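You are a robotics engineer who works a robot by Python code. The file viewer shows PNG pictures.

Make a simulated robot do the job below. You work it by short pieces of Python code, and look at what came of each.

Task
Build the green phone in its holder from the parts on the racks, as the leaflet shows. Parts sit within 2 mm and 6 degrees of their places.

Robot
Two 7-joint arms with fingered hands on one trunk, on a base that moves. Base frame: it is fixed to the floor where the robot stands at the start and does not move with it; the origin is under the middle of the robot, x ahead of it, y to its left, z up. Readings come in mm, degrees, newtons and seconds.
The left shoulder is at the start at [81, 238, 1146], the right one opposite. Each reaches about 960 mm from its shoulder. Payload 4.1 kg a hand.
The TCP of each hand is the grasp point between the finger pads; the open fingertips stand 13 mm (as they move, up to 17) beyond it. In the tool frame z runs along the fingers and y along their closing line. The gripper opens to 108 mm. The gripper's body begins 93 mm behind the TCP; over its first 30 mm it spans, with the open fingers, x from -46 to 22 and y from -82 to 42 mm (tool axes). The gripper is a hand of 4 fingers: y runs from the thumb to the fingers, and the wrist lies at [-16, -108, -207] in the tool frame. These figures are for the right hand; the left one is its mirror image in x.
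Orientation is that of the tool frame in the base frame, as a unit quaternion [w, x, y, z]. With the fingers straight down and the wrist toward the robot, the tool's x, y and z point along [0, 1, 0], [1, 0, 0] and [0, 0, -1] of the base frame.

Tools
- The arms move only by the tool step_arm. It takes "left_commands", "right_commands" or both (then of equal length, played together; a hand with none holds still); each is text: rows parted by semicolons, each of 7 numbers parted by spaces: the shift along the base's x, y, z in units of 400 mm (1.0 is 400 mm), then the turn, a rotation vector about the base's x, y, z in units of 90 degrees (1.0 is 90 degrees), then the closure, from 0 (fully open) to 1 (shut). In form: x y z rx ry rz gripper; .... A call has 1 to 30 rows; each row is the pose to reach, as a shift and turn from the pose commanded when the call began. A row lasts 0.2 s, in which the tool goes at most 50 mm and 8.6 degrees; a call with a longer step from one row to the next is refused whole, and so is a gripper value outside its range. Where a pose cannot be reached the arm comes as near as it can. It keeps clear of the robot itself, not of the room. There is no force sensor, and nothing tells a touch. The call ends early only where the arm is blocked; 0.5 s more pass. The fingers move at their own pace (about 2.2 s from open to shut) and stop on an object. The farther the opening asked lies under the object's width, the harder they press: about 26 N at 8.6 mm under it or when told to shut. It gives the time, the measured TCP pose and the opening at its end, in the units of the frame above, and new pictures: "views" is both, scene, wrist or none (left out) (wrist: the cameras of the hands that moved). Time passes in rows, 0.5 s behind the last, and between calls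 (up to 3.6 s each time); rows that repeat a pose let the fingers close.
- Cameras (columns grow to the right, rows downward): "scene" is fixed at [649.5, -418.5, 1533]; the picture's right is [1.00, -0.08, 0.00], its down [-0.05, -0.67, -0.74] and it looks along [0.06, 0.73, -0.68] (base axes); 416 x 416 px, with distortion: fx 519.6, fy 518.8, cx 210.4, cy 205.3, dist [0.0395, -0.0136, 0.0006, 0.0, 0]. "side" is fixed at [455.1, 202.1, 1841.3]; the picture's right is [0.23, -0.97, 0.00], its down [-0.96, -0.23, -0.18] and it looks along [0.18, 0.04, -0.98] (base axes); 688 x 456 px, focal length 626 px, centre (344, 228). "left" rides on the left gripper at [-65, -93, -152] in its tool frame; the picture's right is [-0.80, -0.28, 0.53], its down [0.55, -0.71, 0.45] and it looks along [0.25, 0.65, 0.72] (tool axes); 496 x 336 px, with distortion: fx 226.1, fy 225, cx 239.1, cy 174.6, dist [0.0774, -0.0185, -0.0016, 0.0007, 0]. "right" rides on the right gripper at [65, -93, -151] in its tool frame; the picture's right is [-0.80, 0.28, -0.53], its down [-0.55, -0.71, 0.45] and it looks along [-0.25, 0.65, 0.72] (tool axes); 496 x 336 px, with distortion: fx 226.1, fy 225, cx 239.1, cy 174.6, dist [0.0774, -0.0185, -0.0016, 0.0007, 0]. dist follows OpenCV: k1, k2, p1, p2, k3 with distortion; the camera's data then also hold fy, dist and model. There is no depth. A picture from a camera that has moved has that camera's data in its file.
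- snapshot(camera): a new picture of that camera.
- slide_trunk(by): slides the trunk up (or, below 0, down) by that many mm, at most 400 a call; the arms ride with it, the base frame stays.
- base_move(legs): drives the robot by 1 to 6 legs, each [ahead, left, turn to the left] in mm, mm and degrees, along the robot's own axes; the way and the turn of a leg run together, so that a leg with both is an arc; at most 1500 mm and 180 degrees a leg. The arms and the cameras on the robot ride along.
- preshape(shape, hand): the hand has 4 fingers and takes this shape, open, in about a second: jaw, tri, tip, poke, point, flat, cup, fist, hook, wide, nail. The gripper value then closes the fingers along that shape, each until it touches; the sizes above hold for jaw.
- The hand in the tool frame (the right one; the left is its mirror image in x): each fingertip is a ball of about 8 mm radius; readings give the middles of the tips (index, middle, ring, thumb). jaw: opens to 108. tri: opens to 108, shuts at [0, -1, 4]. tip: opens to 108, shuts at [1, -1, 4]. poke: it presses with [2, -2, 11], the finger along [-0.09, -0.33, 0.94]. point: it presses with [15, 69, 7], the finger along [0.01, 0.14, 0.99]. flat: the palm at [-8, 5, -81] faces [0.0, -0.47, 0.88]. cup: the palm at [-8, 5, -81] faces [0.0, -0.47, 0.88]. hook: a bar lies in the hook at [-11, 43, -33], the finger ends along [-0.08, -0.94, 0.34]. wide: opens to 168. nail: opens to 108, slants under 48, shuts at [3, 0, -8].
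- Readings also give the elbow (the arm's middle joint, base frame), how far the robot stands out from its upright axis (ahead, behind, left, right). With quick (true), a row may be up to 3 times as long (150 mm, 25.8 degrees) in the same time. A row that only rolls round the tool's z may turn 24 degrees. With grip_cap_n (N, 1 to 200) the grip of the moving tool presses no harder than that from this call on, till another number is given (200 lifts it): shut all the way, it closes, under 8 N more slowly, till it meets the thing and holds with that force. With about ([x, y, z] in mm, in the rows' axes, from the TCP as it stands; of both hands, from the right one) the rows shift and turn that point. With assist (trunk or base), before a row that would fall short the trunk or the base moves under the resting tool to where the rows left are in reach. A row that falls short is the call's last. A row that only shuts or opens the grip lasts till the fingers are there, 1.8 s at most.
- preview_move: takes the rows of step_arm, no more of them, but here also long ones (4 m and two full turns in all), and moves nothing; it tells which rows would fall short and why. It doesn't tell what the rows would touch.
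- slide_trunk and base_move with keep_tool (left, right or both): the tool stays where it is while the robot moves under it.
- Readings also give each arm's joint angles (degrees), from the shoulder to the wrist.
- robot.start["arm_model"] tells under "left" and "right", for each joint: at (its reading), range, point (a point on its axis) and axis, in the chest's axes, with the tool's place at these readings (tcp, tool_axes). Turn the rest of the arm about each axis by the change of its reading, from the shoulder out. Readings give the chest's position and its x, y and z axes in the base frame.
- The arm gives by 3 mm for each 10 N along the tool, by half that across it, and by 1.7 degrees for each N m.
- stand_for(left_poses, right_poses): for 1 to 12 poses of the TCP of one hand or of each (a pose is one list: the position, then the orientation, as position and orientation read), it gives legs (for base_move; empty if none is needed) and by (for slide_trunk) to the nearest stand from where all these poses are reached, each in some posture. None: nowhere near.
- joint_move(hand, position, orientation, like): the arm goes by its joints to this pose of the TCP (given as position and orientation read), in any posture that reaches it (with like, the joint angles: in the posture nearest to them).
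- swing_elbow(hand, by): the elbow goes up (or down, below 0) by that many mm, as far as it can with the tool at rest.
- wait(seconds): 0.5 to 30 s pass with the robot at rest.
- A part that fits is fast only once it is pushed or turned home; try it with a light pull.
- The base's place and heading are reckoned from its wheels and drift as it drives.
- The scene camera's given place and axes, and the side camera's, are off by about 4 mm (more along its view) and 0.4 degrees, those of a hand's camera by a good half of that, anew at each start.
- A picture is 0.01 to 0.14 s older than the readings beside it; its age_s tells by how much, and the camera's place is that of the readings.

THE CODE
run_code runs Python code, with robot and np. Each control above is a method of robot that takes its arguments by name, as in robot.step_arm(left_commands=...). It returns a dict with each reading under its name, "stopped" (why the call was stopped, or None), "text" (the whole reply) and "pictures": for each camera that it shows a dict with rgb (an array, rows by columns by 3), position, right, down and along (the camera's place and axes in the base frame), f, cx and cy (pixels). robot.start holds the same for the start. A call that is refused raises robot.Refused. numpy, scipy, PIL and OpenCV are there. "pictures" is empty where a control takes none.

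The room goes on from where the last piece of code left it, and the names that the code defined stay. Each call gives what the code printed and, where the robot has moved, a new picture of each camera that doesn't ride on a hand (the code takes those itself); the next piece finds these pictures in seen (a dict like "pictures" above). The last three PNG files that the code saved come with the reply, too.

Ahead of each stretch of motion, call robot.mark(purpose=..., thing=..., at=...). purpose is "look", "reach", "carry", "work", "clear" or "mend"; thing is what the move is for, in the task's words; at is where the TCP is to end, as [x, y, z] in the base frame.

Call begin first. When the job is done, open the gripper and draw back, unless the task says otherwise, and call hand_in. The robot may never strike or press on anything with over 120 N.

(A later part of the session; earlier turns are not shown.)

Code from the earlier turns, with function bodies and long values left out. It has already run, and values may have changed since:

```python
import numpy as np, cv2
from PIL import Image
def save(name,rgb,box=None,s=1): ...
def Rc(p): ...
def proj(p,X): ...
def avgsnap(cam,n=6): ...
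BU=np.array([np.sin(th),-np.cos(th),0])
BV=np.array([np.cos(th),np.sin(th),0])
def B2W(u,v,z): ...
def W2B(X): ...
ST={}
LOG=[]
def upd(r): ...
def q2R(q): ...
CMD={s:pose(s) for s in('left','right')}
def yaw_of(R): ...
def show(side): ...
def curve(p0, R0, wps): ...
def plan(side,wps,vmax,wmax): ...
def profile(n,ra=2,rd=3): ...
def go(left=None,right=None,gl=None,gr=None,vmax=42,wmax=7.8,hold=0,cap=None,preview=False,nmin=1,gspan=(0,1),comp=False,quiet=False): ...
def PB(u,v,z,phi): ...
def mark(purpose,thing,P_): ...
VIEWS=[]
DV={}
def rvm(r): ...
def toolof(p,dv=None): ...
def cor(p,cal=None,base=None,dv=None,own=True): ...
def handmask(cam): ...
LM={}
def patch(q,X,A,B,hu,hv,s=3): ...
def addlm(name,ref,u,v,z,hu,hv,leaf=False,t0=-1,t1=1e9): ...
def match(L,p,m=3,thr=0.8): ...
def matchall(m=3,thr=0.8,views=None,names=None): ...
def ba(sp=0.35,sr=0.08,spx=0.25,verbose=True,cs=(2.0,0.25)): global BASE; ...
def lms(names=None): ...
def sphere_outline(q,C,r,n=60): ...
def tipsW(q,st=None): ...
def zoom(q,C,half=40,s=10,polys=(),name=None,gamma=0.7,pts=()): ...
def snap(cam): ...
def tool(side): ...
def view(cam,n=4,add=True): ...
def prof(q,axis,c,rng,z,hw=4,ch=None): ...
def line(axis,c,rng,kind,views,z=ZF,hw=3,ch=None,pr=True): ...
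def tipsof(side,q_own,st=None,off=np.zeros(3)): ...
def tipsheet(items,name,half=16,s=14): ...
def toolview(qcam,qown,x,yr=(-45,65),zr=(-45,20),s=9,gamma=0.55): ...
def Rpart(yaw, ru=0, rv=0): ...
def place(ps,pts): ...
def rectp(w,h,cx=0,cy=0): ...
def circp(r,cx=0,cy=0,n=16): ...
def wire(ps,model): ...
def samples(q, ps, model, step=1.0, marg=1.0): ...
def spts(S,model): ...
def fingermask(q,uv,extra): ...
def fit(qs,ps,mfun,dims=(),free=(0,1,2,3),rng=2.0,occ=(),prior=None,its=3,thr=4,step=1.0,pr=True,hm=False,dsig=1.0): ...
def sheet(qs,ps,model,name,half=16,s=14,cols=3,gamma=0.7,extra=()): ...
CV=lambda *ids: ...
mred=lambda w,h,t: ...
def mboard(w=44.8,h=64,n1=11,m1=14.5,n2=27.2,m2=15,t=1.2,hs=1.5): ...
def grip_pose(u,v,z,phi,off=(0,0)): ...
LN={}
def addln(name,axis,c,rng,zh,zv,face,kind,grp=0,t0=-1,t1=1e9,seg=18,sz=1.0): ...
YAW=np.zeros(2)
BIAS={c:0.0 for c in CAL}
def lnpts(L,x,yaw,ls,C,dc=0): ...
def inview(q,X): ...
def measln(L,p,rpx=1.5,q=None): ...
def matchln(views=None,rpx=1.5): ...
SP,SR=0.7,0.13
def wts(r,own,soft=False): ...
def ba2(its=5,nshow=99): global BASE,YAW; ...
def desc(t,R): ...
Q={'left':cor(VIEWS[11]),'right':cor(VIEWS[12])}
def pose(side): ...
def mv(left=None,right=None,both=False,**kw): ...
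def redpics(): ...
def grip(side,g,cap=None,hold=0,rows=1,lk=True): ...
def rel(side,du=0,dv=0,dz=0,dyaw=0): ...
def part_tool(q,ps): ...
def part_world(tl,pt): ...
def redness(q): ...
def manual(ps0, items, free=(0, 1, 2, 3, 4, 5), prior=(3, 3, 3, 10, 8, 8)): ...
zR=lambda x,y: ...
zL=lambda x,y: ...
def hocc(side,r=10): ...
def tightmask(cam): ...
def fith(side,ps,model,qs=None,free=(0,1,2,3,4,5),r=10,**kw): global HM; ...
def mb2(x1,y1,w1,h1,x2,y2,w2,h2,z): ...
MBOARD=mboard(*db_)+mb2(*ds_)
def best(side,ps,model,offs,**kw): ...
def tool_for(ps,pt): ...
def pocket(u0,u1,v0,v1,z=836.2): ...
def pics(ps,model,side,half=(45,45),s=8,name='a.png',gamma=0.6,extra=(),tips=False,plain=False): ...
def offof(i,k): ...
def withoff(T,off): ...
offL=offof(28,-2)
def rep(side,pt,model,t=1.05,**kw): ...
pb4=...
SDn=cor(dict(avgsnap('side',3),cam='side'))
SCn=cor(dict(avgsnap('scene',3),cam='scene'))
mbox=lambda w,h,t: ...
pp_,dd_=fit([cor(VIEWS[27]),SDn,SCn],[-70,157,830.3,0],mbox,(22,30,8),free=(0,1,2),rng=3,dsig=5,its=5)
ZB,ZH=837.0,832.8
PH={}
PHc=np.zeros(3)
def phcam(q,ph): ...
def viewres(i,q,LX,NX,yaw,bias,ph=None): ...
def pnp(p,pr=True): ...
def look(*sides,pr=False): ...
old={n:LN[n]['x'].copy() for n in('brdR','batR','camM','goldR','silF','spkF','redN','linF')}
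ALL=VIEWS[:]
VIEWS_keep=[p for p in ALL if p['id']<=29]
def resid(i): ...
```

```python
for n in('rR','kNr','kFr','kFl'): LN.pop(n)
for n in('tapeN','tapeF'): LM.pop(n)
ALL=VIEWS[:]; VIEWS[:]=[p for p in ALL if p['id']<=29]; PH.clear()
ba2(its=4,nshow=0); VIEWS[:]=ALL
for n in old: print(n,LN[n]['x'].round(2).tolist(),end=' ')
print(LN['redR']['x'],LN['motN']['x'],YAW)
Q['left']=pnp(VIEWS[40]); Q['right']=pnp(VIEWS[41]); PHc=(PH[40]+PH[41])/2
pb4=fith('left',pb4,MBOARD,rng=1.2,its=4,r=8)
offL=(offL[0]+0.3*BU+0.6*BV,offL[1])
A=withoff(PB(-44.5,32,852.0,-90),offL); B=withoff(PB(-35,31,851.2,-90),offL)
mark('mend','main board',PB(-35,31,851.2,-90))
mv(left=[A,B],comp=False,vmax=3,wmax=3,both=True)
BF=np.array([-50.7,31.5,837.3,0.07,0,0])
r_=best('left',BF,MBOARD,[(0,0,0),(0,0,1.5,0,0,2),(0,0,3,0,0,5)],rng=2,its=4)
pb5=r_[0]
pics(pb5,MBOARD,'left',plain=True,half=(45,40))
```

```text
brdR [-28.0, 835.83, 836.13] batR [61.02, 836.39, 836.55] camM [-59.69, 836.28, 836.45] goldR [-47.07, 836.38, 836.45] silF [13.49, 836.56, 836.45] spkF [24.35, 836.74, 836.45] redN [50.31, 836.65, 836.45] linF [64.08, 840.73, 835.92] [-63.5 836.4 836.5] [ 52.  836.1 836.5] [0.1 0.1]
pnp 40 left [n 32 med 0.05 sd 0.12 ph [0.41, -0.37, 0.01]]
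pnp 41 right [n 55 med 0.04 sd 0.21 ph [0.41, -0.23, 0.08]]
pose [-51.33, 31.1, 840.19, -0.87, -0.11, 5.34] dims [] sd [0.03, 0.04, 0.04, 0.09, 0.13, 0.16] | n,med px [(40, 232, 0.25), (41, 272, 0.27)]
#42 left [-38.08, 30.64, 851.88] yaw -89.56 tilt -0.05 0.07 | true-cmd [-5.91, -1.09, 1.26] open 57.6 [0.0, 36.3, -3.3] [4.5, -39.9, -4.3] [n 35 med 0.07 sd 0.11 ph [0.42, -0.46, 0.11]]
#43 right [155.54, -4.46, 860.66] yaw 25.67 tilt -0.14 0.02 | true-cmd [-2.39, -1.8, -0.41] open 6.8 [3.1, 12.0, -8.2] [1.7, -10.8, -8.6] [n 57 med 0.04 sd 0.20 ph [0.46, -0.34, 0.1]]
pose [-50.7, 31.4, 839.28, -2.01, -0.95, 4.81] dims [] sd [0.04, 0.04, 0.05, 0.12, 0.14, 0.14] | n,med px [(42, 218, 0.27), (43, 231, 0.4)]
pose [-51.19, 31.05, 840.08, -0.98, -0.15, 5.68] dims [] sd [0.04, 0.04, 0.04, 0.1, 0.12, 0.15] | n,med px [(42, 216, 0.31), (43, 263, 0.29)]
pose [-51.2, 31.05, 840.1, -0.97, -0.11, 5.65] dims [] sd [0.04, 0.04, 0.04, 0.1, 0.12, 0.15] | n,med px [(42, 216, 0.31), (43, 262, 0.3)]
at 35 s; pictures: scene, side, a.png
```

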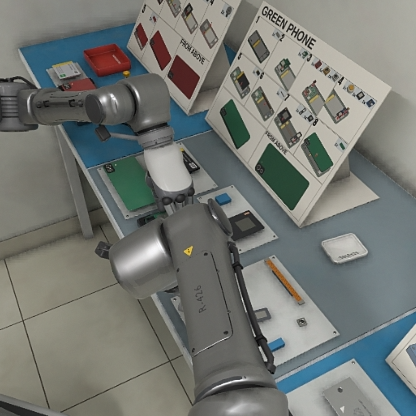

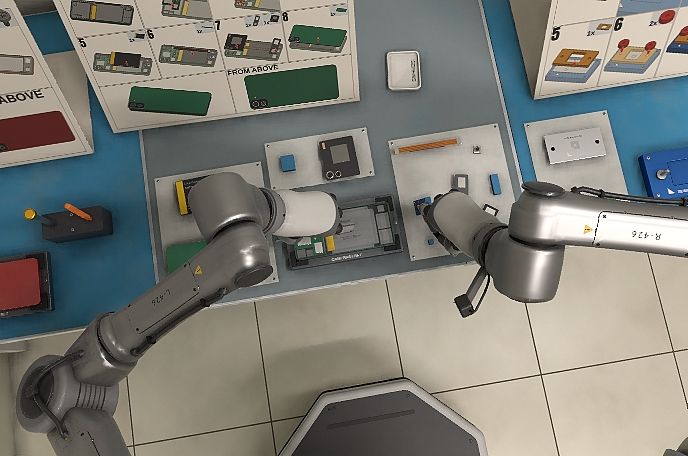

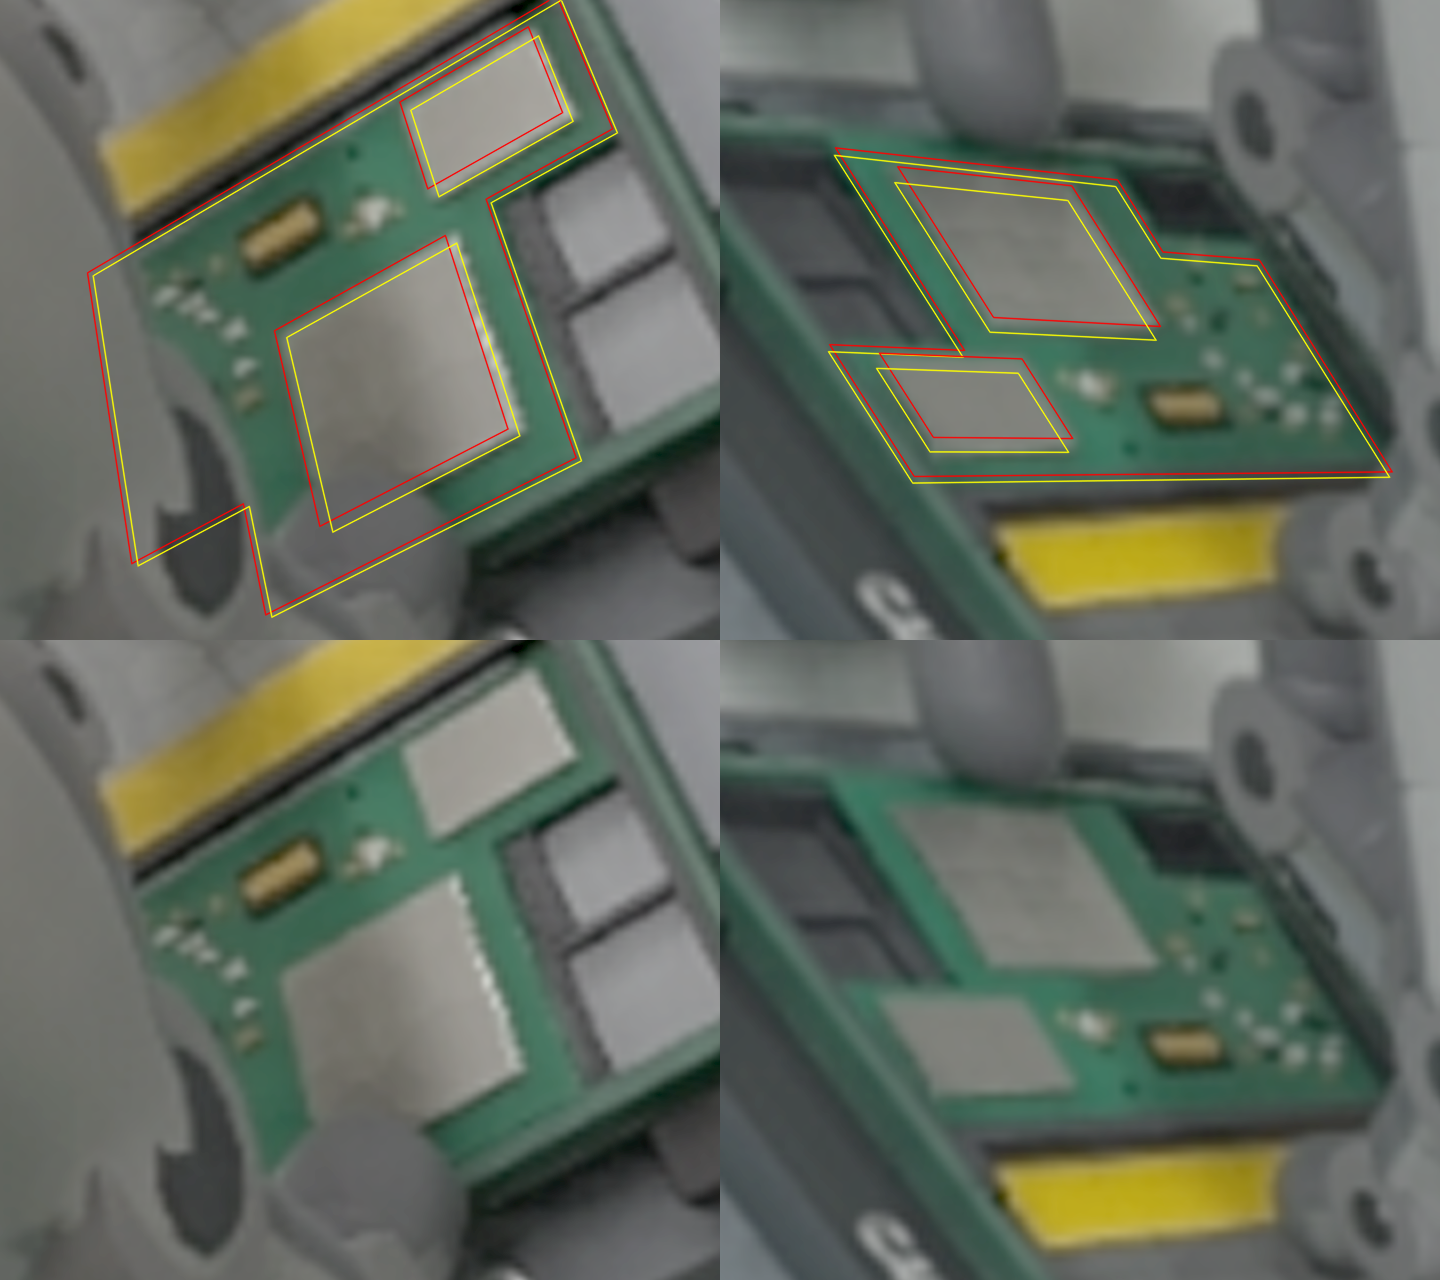

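```python
offL=(2.9*BU+0.8*BV+np.array([0,0,-0.6]),offL[1])
A=withoff(PB(-41,31,856,-90),offL); B=withoff(PB(-40,31,853.0,-90),offL); C=withoff(PB(-33.5,31,852.7,-90),offL)
mark('mend','main board',PB(-33.5,31,852.7,-90))
mv(left=[A,B,C],comp=False,vmax=2.5,wmax=3,both=True)
r_=best('left',BF,MBOARD,[(0,0,0),(0,0,1.5,0,0,2),(0,0,3,0,0,5)],rng=2,its=4)
pb5=r_[0]
pics(pb5,MBOARD,'left',plain=True,half=(45,40))
```

```text
#44 left [-37.66, 29.66, 852.86] yaw -89.40 tilt -0.07 0.07 | true-cmd [-7.06, -2.14, 0.76] open 57.6 [0.0, 36.3, -3.3] [3.6, -41.4, -3.3] [n 37 med 0.06 sd 0.11 ph [0.41, -0.41, 0.06]]
#45 right [155.66, -4.7, 860.82] yaw 25.67 tilt -0.15 -0.01 | true-cmd [-2.28, -2.04, -0.25] open 6.8 [3.1, 12.0, -8.2] [1.7, -10.8, -8.6] [n 58 med 0.04 sd 0.19 ph [0.43, -0.25, 0.05]]
pose [-50.17, 31.96, 838.33, -0.81, 0.68, 4.3] dims [] sd [0.05, 0.05, 0.09, 0.14, 0.15, 0.23] | n,med px [(44, 222, 0.28), (45, 145, 0.25)]
pose [-51.1, 31.24, 840.12, -0.93, -0.33, 5.56] dims [] sd [0.04, 0.04, 0.04, 0.1, 0.12, 0.16] | n,med px [(44, 211, 0.31), (45, 260, 0.28)]
pose [-51.09, 31.24, 840.12, -0.95, -0.36, 5.6] dims [] sd [0.04, 0.04, 0.04, 0.1, 0.11, 0.16] | n,med px [(44, 210, 0.32), (45, 261, 0.3)]
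at 37 s; pictures: scene, side, a.png
```

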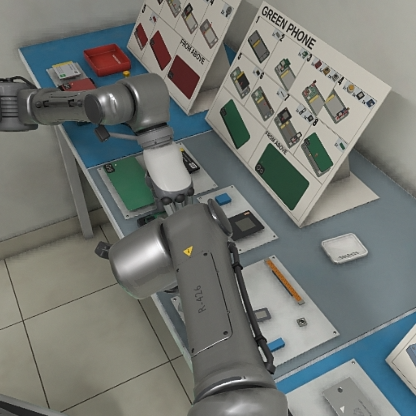

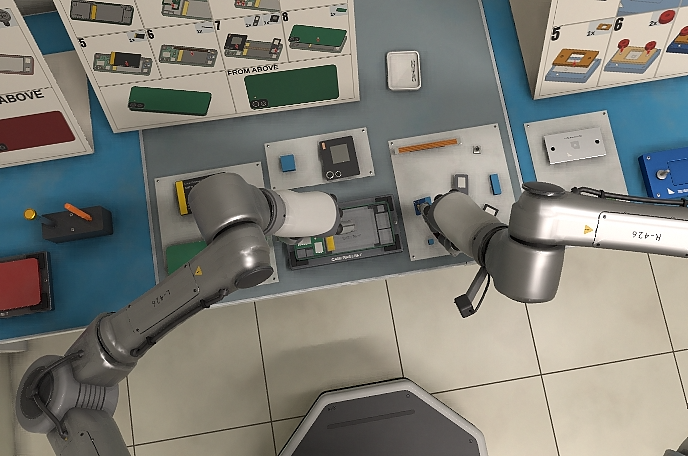

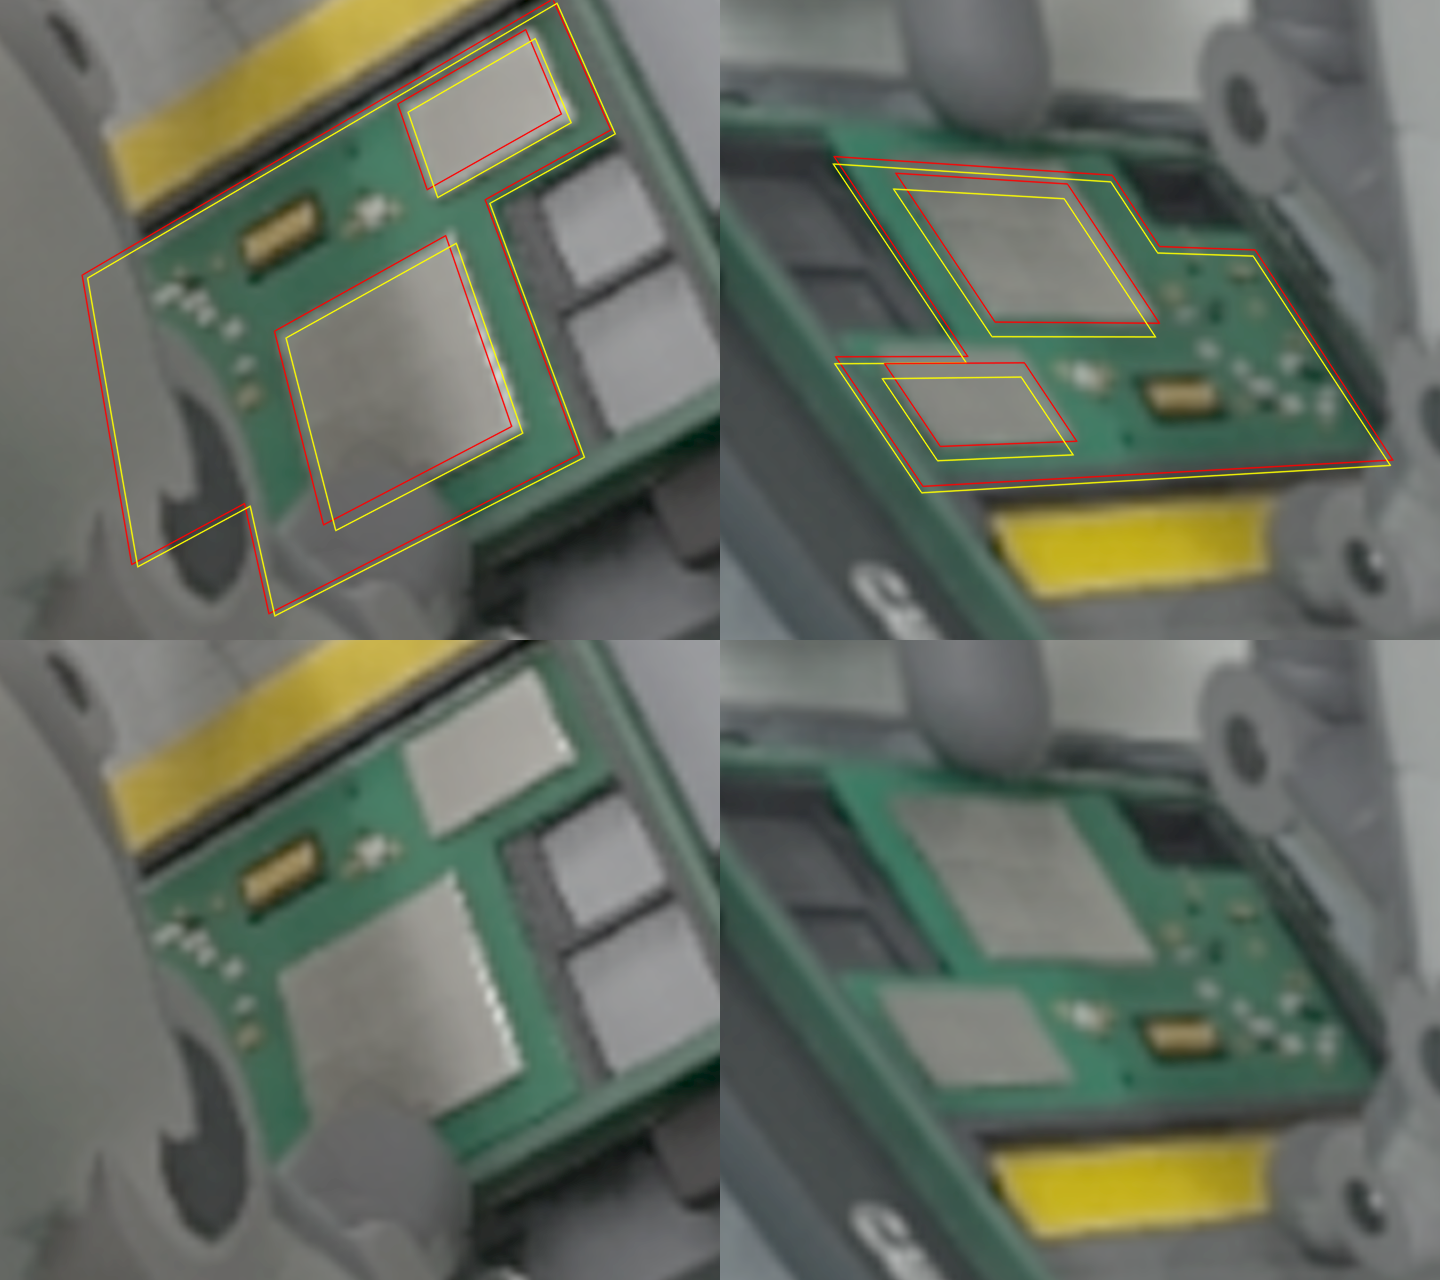

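```python
mark('mend','main board',PB(-38,31,858,-90))
mv(left=[rel('left',-6,0,2),rel('left',-6,0.5,7.5),rel('left',-4.5,0.5,7.5)],comp=False,vmax=3,both=True)
print(W2B(tipsof('left',Q['left'])[[0,3]]))
pb5=fith('left',[-51.1,31.2,840.1,-0.9,-0.3,5.6],MBOARD,rng=1.5,its=4)
pics(pb5,MBOARD,'left',plain=True,half=(45,45))
```

```text
#46 left [-40.83, 31.09, 859.57] yaw -89.53 tilt 0.00 -0.26 | true-cmd [-5.73, -1.21, -0.03] open 57.4 [0.0, 36.3, -3.3] [3.4, -37.9, -3.7] [n 32 med 0.07 sd 0.12 ph [0.65, -0.3, 0.08]]
#47 right [155.73, -4.58, 860.65] yaw 25.68 tilt -0.12 0.04 | true-cmd [-2.21, -1.93, -0.42] open 6.8 [3.1, 12.0, -8.2] [1.7, -10.8, -8.6] [n 50 med 0.05 sd 0.20 ph [-0.16, 0.16, 0.17]]
[[ -4.6  31.4 863. ]
 [-78.8  34.2 863.1]]
pose [-49.92, 30.26, 840.1, -4.01, -0.72, 4.69] dims [] sd [0.06, 0.07, 0.08, 0.17, 0.28, 0.23] | n,med px [(46, 103, 0.3), (47, 118, 0.32)]
at 39 s; pictures: scene, side, a.png
```

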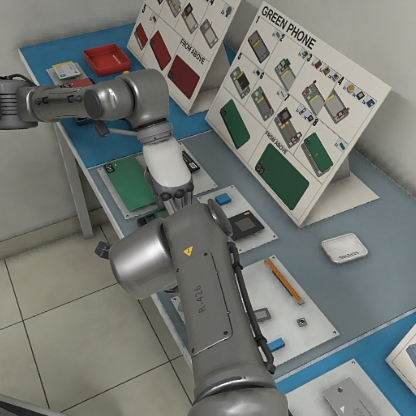

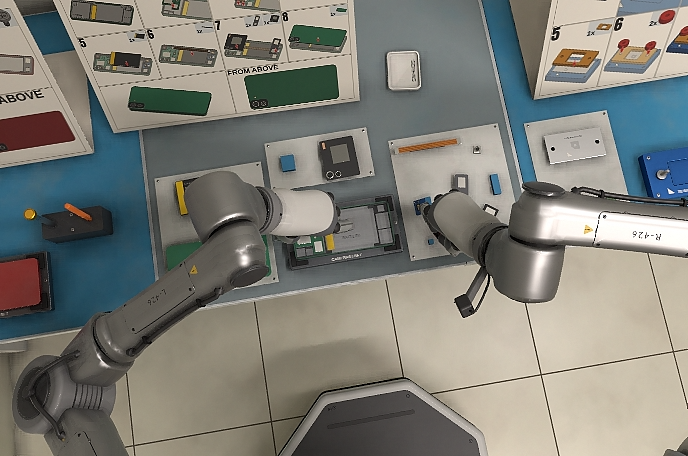

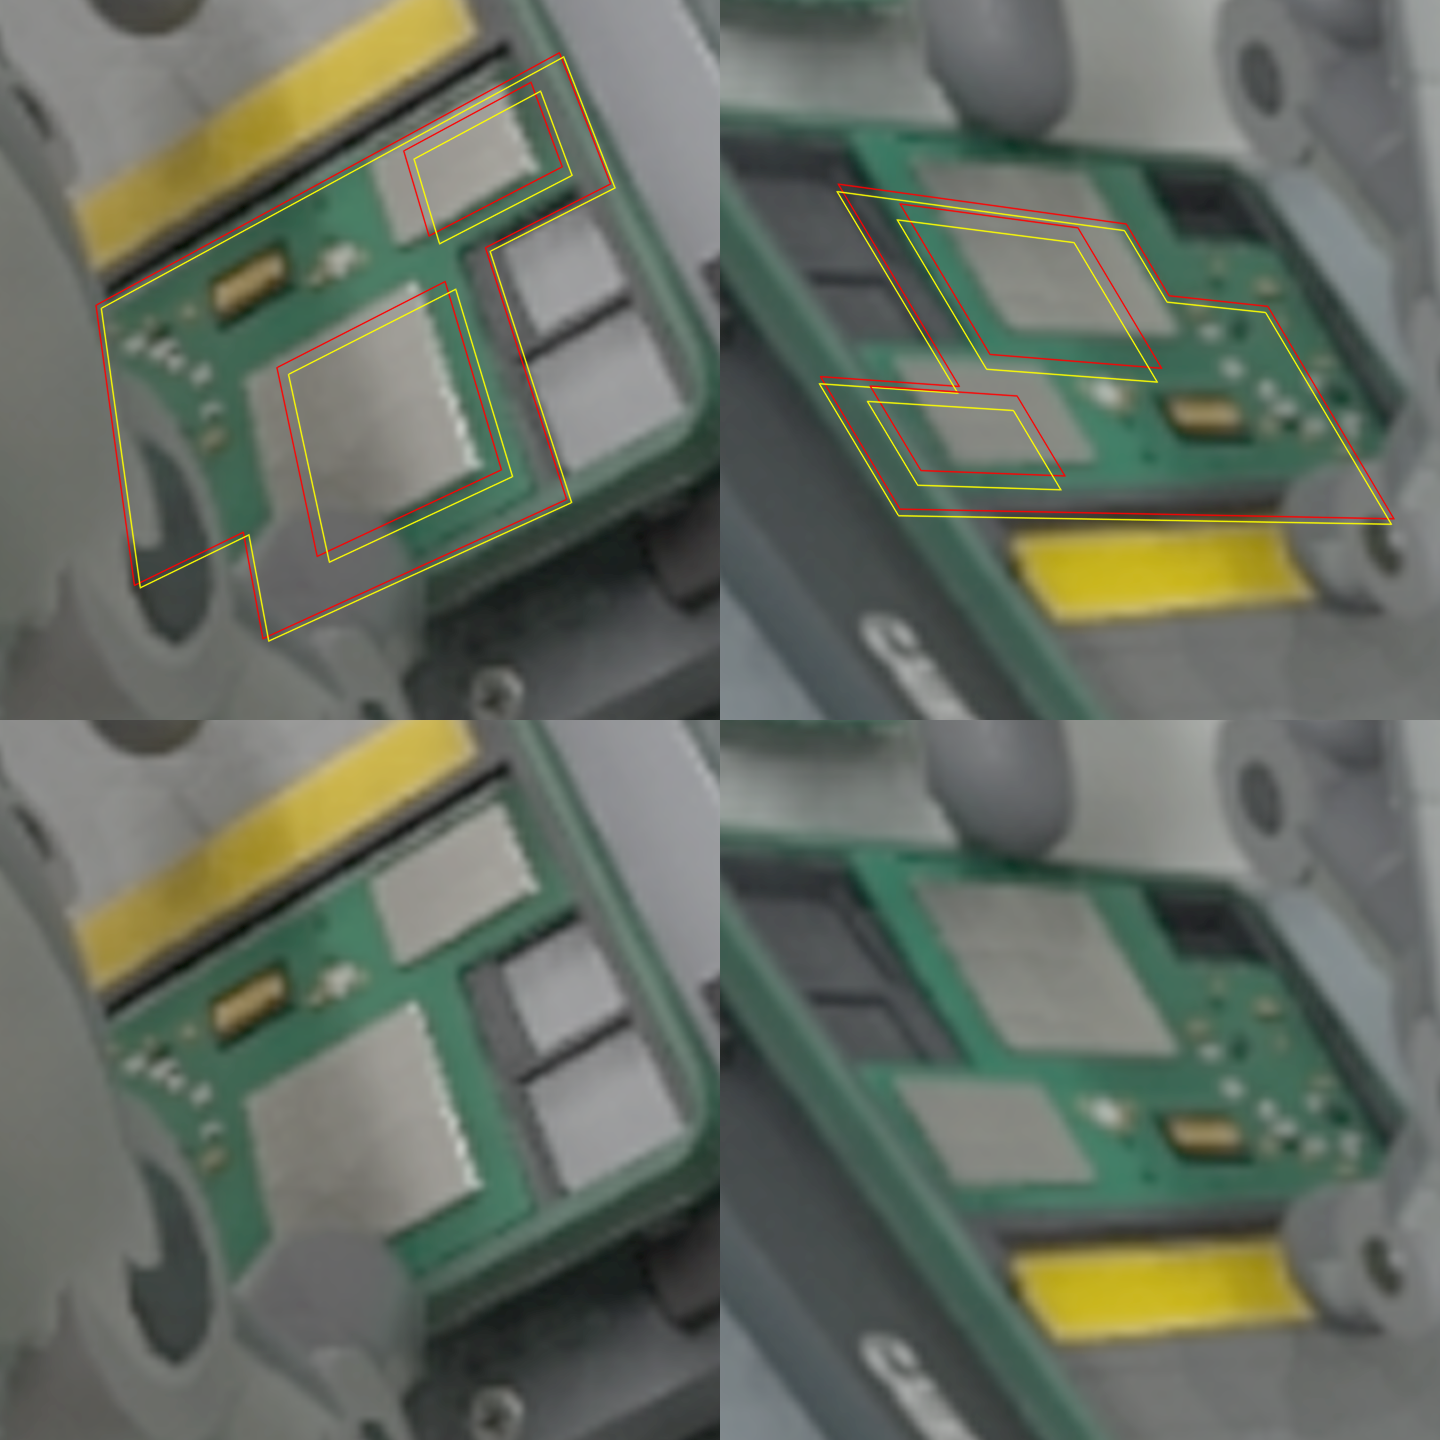

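```python
a=zoom(Q['right'],B2W(0,30,838),(100,90),7,gamma=0.6); Image.fromarray(a).save('a.png')
a=zoom(Q['left'],B2W(-50,10,838),(90,80),7,gamma=0.6); Image.fromarray(a).save('b.png')
def phonefit(qs,pr=True):
    # 6-dof pose of the frame from its ribs
    pass
print(W2B(CMD['left'][0]),[W2B(l[1]['left'][0]).round(1).tolist() for l in LOG[-4:]])
```

```text
[-35.1  32.3 859.6] [[-43.9, 37.6, 845.7], [-32.2, 31.7, 850.6], [-30.6, 31.8, 852.1], [-35.1, 32.3, 859.6]]
at 39 s; pictures: a.png, b.png
```

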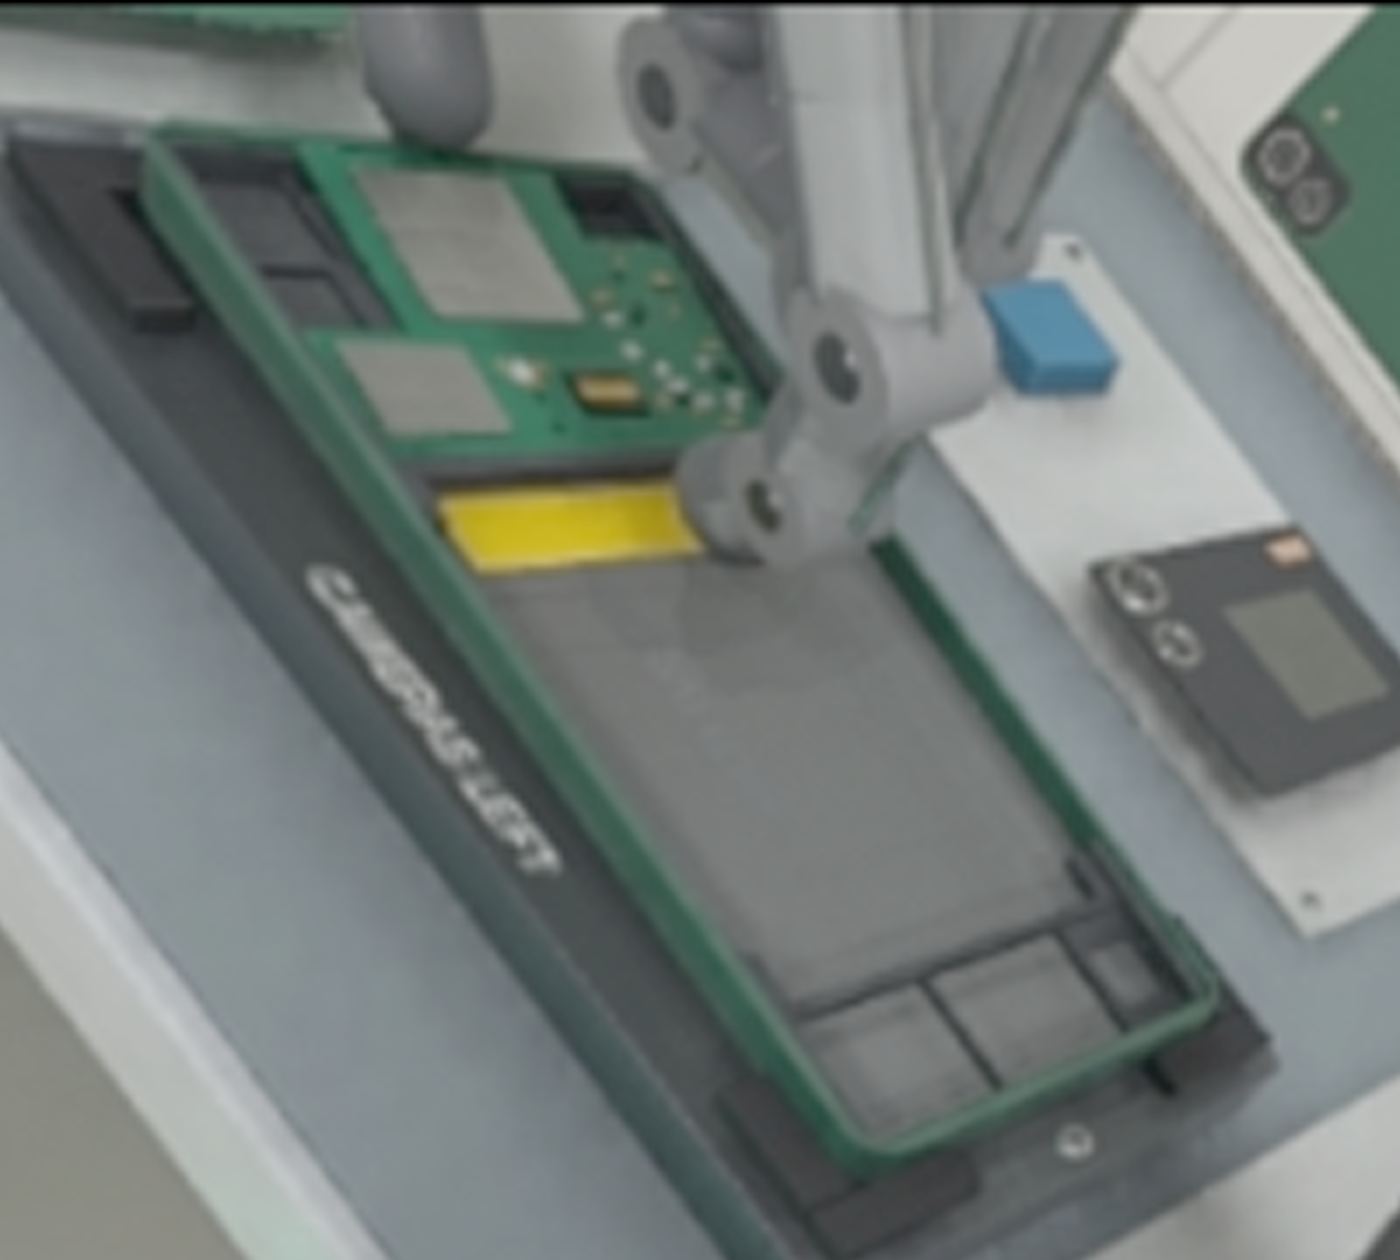

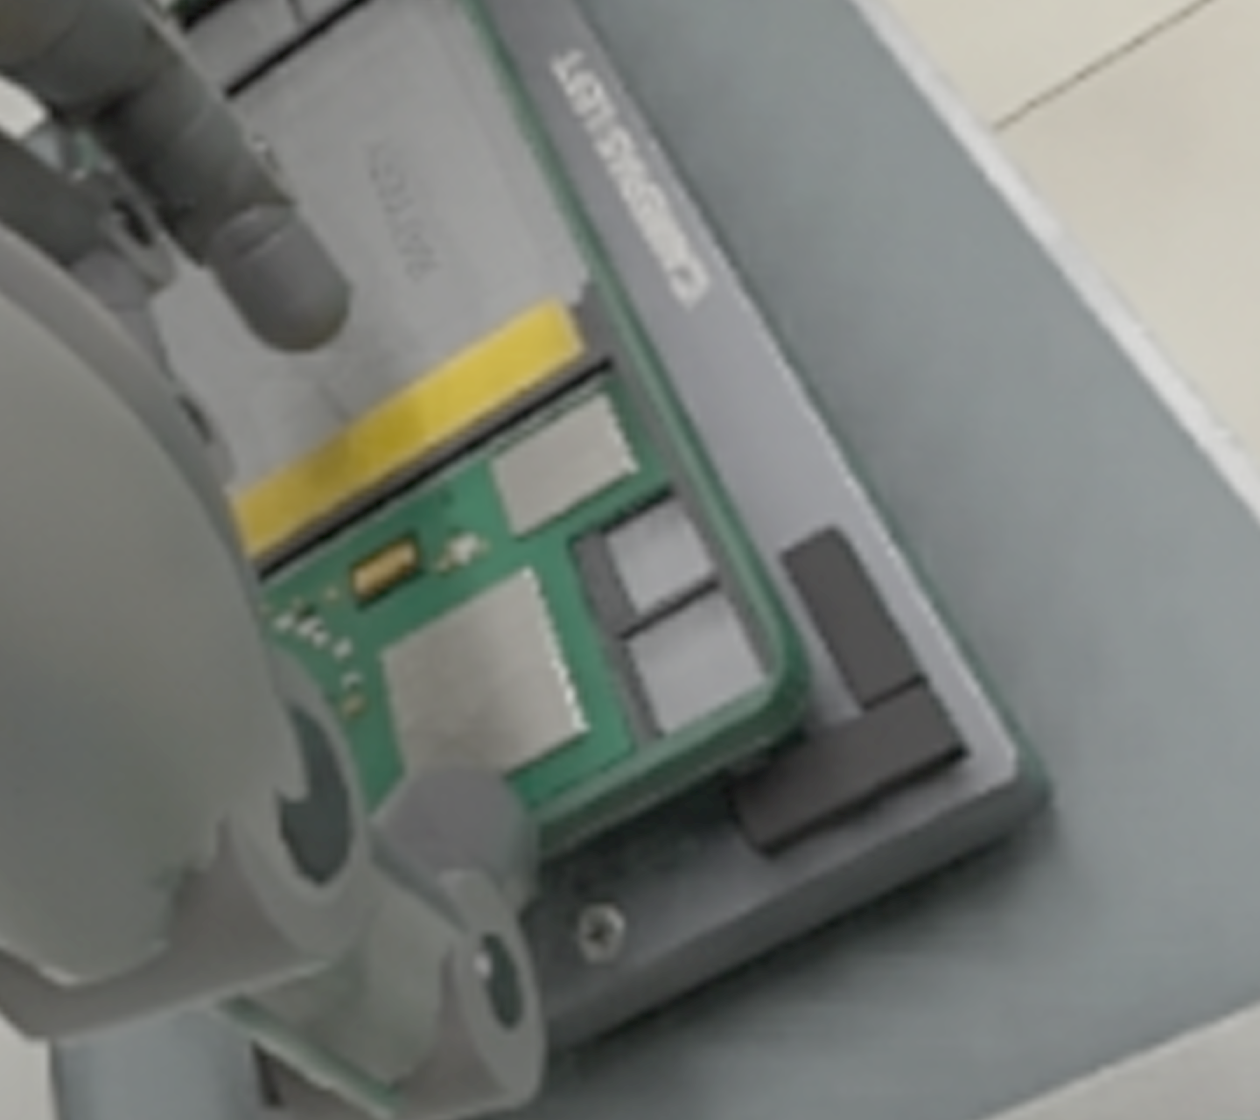

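```python
pb6=fith('left',[-51.1,32.5,846,-1.4,-0.3,8],MBOARD,rng=2,its=5)
mark('mend','phone frame',PB(-40.5,30,852.5,-90))
mv(left=[rel('left',0.3,-1.0,-3),rel('left',0.3,-1.2,-7.8)],comp=False,vmax=2,both=True)
print(W2B(tipsof('left',Q['left'])[[0,3]]))
pb5=fith('left',[-51.1,31.2,840.1,-0.9,-0.3,5.6],MBOARD,rng=1.5,its=4)
a=zoom(Q['right'],B2W(0,30,838),(100,90),7,gamma=0.6); Image.fromarray(a).save('a.png')
a=zoom(Q['left'],B2W(-50,10,838),(90,80),7,gamma=0.6); Image.fromarray(a).save('b.png')
```

```text
pose [-51.09, 32.14, 845.39, -0.95, -0.23, 7.92] dims [] sd [0.04, 0.04, 0.04, 0.1, 0.12, 0.16] | n,med px [(46, 223, 0.32), (47, 255, 0.31)]
#48 left [-40.47, 29.94, 852.94] yaw -89.59 tilt 0.06 -0.20 | true-cmd [-5.67, -1.16, 1.14] open 57.5 [0.0, 36.3, -3.3] [3.4, -37.9, -3.7] [n 34 med 0.08 sd 0.12 ph [0.42, -0.35, 0.05]]
#49 right [155.87, -4.78, 860.85] yaw 25.67 tilt -0.13 0.03 | true-cmd [-2.07, -2.12, -0.22] open 6.8 [3.1, 12.0, -8.2] [1.7, -10.8, -8.6] [n 55 med 0.04 sd 0.20 ph [0.45, -0.19, 0.09]]
[[ -4.2  30.2 856.4]
 [-78.4  33.1 856.5]]
pose [-51.13, 31.31, 840.04, -0.75, -0.25, 5.47] dims [] sd [0.04, 0.04, 0.04, 0.1, 0.11, 0.15] | n,med px [(48, 217, 0.37), (49, 254, 0.25)]
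at 41 s; pictures: scene, side, a.png, b.png
```

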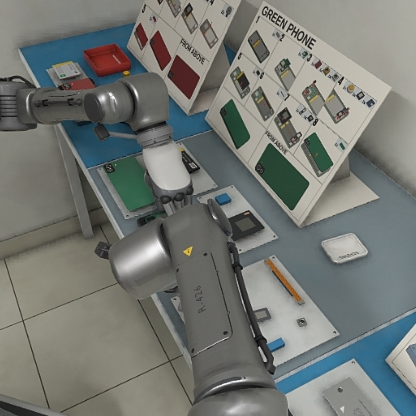

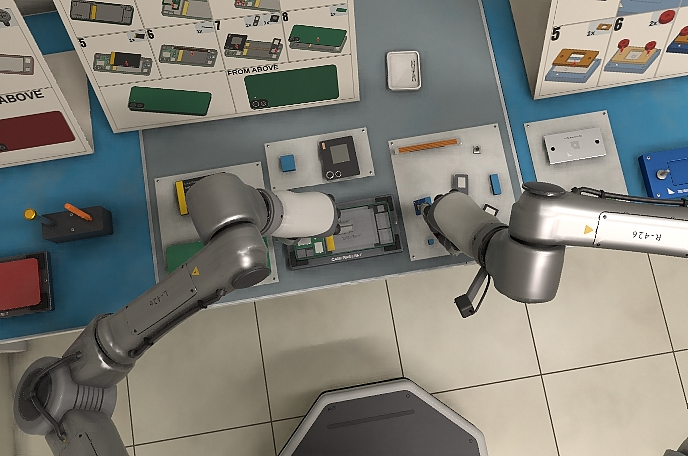

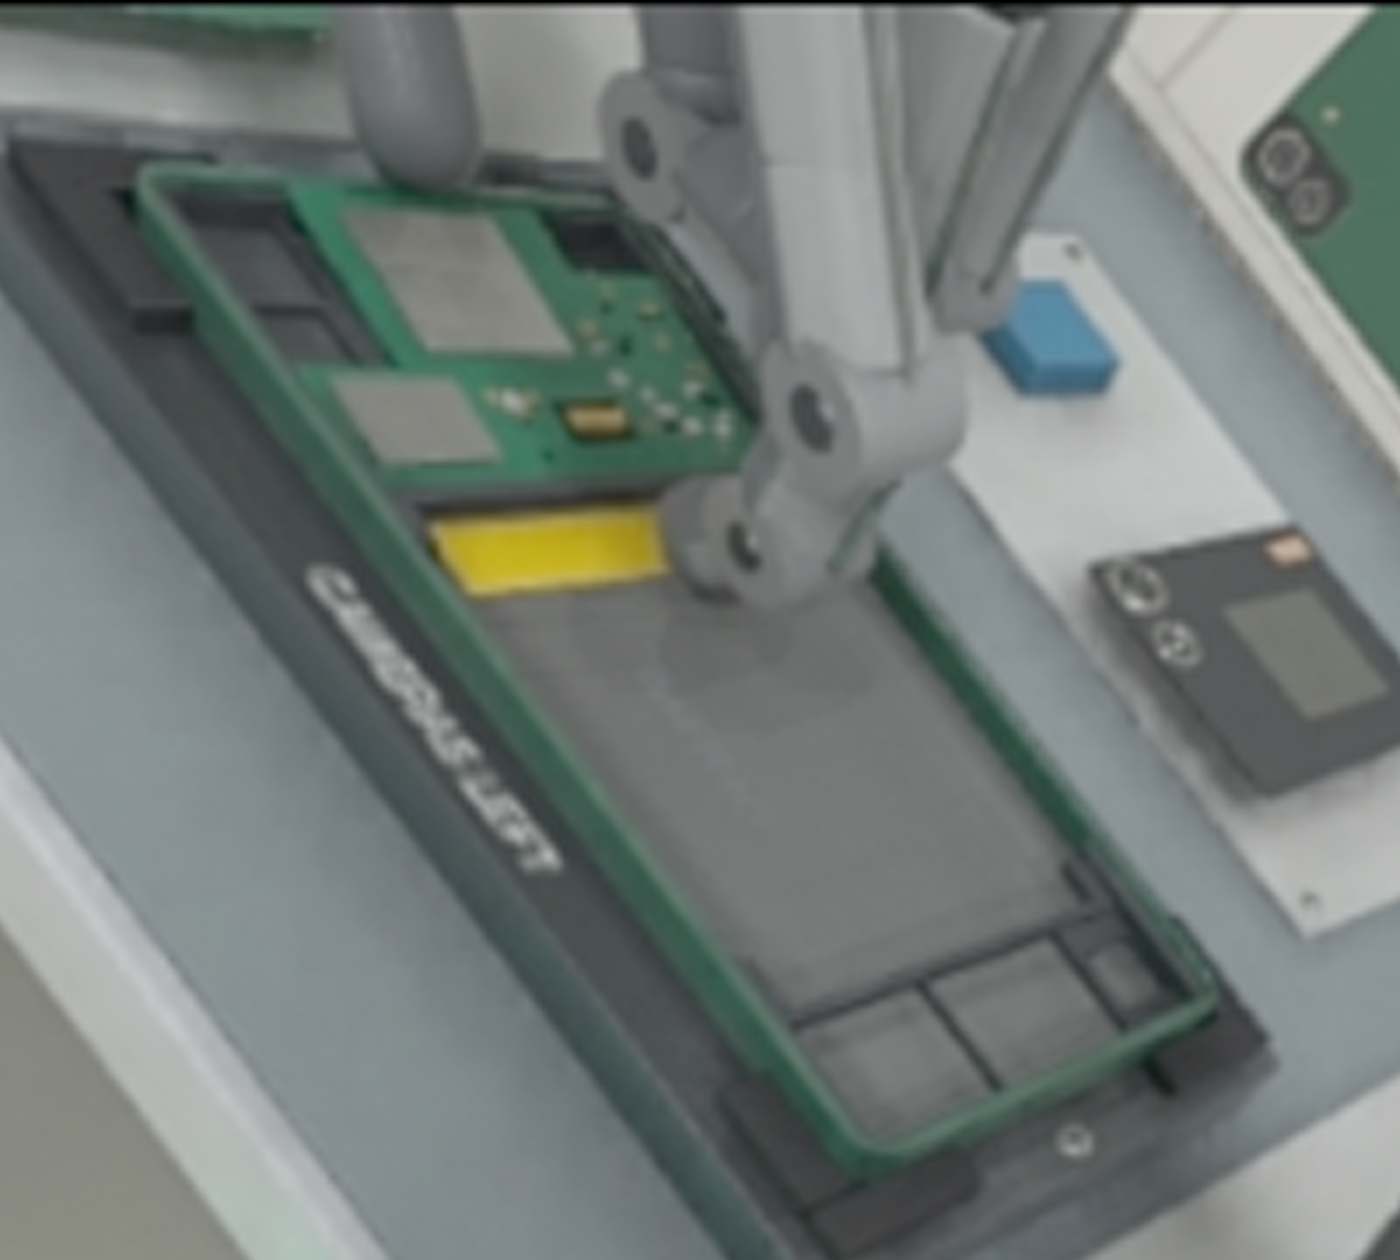

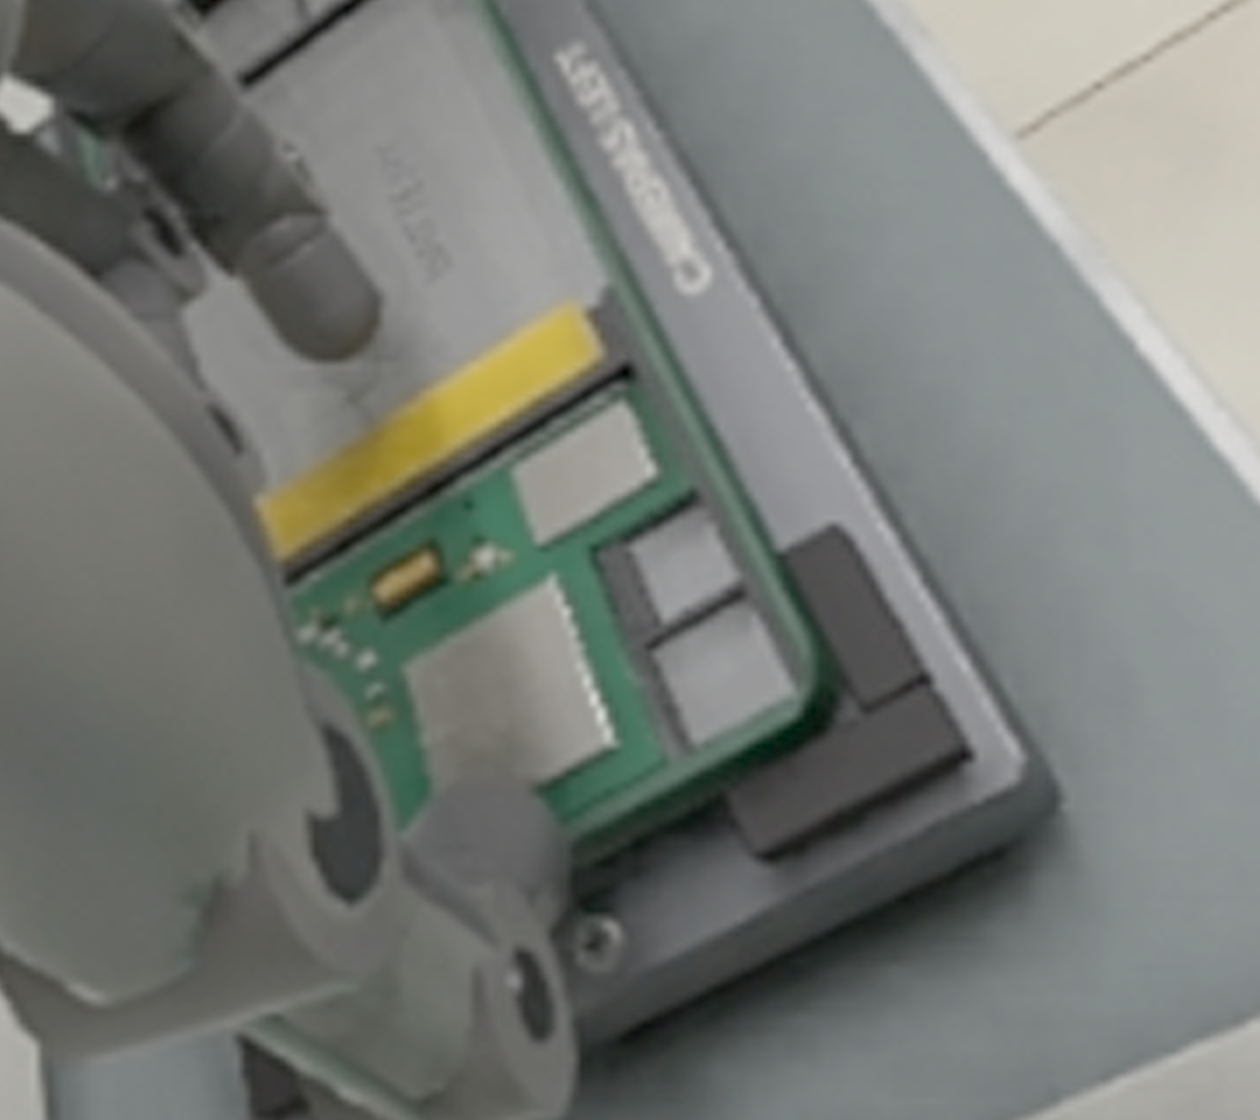

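```python
mv(left=[rel('left',-8,0.3,0)],comp=False,vmax=4)
print(W2B(tipsof('left',Q['left'])[[0,3]]))
```

```text
#50 left [-46.89, 31.1, 852.38] yaw -89.74 tilt 0.01 -0.33 | true-cmd [-4.09, -0.3, 0.58] open 56.5 [0.0, 36.3, -3.3] [1.9, -32.4, -4.0] [n 32 med 0.05 sd 0.13 ph [0.64, -0.2, -0.1]]
[[-10.6  31.3 855.9]
 [-79.3  32.9 856.2]]
at 42 s; pictures: scene, side
```

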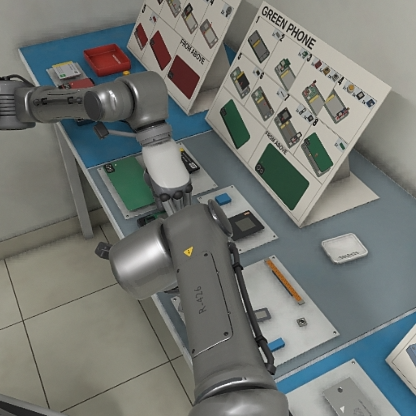

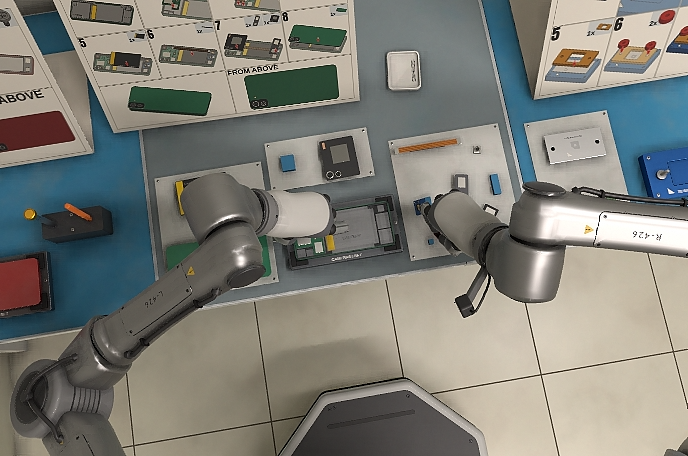

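```python
look('left','right')
pb5=fith('left',[-51.1,31.2,840.1,-0.9,-0.3,5.6],MBOARD,rng=1.5,its=4)
C=B2W(-75,33,843)
a=np.hstack([zoom(Q[s],C,22,16,gamma=0.6,pts=[C]) for s in('left','right')])
b=np.hstack([zoom(cor(VIEWS[i]),C,22,16,gamma=0.6,pts=[C]) for i in(48,49)])
Image.fromarray(np.vstack([a,b])).save('a.png')
b=np.hstack([zoom(cor(VIEWS[i]),C,22,16,gamma=0.6,pts=[C]) for i in(39,41)])
c=np.hstack([zoom(cor(VIEWS[i]),C,22,16,gamma=0.6,pts=[C]) for i in(43,47)])
Image.fromarray(np.vstack([b,c])).save('b.png')
for i in range(26,len(VIEWS)):
    if VIEWS[i]['cam']=='left': print(i,W2B(tipsof('left',cor(VIEWS[i]))[3]),VIEWS[i]['st']['left_fingertips'][3])
```

```text
#51 left [-46.9, 31.1, 852.39] yaw -89.74 tilt 0.01 -0.34 | true-cmd [-4.1, -0.3, 0.59] open 56.5 [0.0, 36.3, -3.3] [1.9, -32.4, -4.0] [n 32 med 0.05 sd 0.13 ph [0.64, -0.2, -0.1]]
#52 right [156.32, -4.69, 860.73] yaw 25.65 tilt -0.14 0.02 | true-cmd [-1.62, -2.04, -0.34] open 6.8 [3.1, 12.0, -8.2] [1.7, -10.8, -8.6] [n 53 med 0.03 sd 0.21 ph [0.32, 0.1, -0.03]]
pose [-51.09, 31.56, 840.34, -0.72, -0.46, 5.66] dims [] sd [0.04, 0.04, 0.04, 0.11, 0.12, 0.15] | n,med px [(51, 221, 0.26), (52, 256, 0.26)]
26 [-75.5  38.9 868. ] [1.5, -29.1, -8.7]
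28 [-77.3  37.8 859.9] [1.5, -29.1, -8.7]
30 [-77.8  37.3 856.3] [1.5, -29.1, -8.7]
32 [-78.   36.9 857.9] [0.9, -30.1, -8.3]
34 [-76.   36.4 858.2] [0.7, -28.7, -7.6]
36 [-75.   37.  857.8] [0.7, -28.7, -7.6]
38 [-76.9  38.5 857.6] [2.1, -31.1, -7.8]
40 [-83.   39.5 856.5] [3.2, -36.8, -4.1]
42 [-78.   34.8 856.2] [4.5, -39.9, -4.3]
44 [-79.1  32.8 856.2] [3.6, -41.4, -3.3]
46 [-78.8  34.2 863.1] [3.4, -37.9, -3.7]
48 [-78.4  33.1 856.5] [3.4, -37.9, -3.7]
50 [-79.3  32.9 856.2] [1.9, -32.4, -4.0]
51 [-79.3  32.9 856.2] [1.9, -32.4, -4.0]
at 42 s; pictures: a.png, b.png
```

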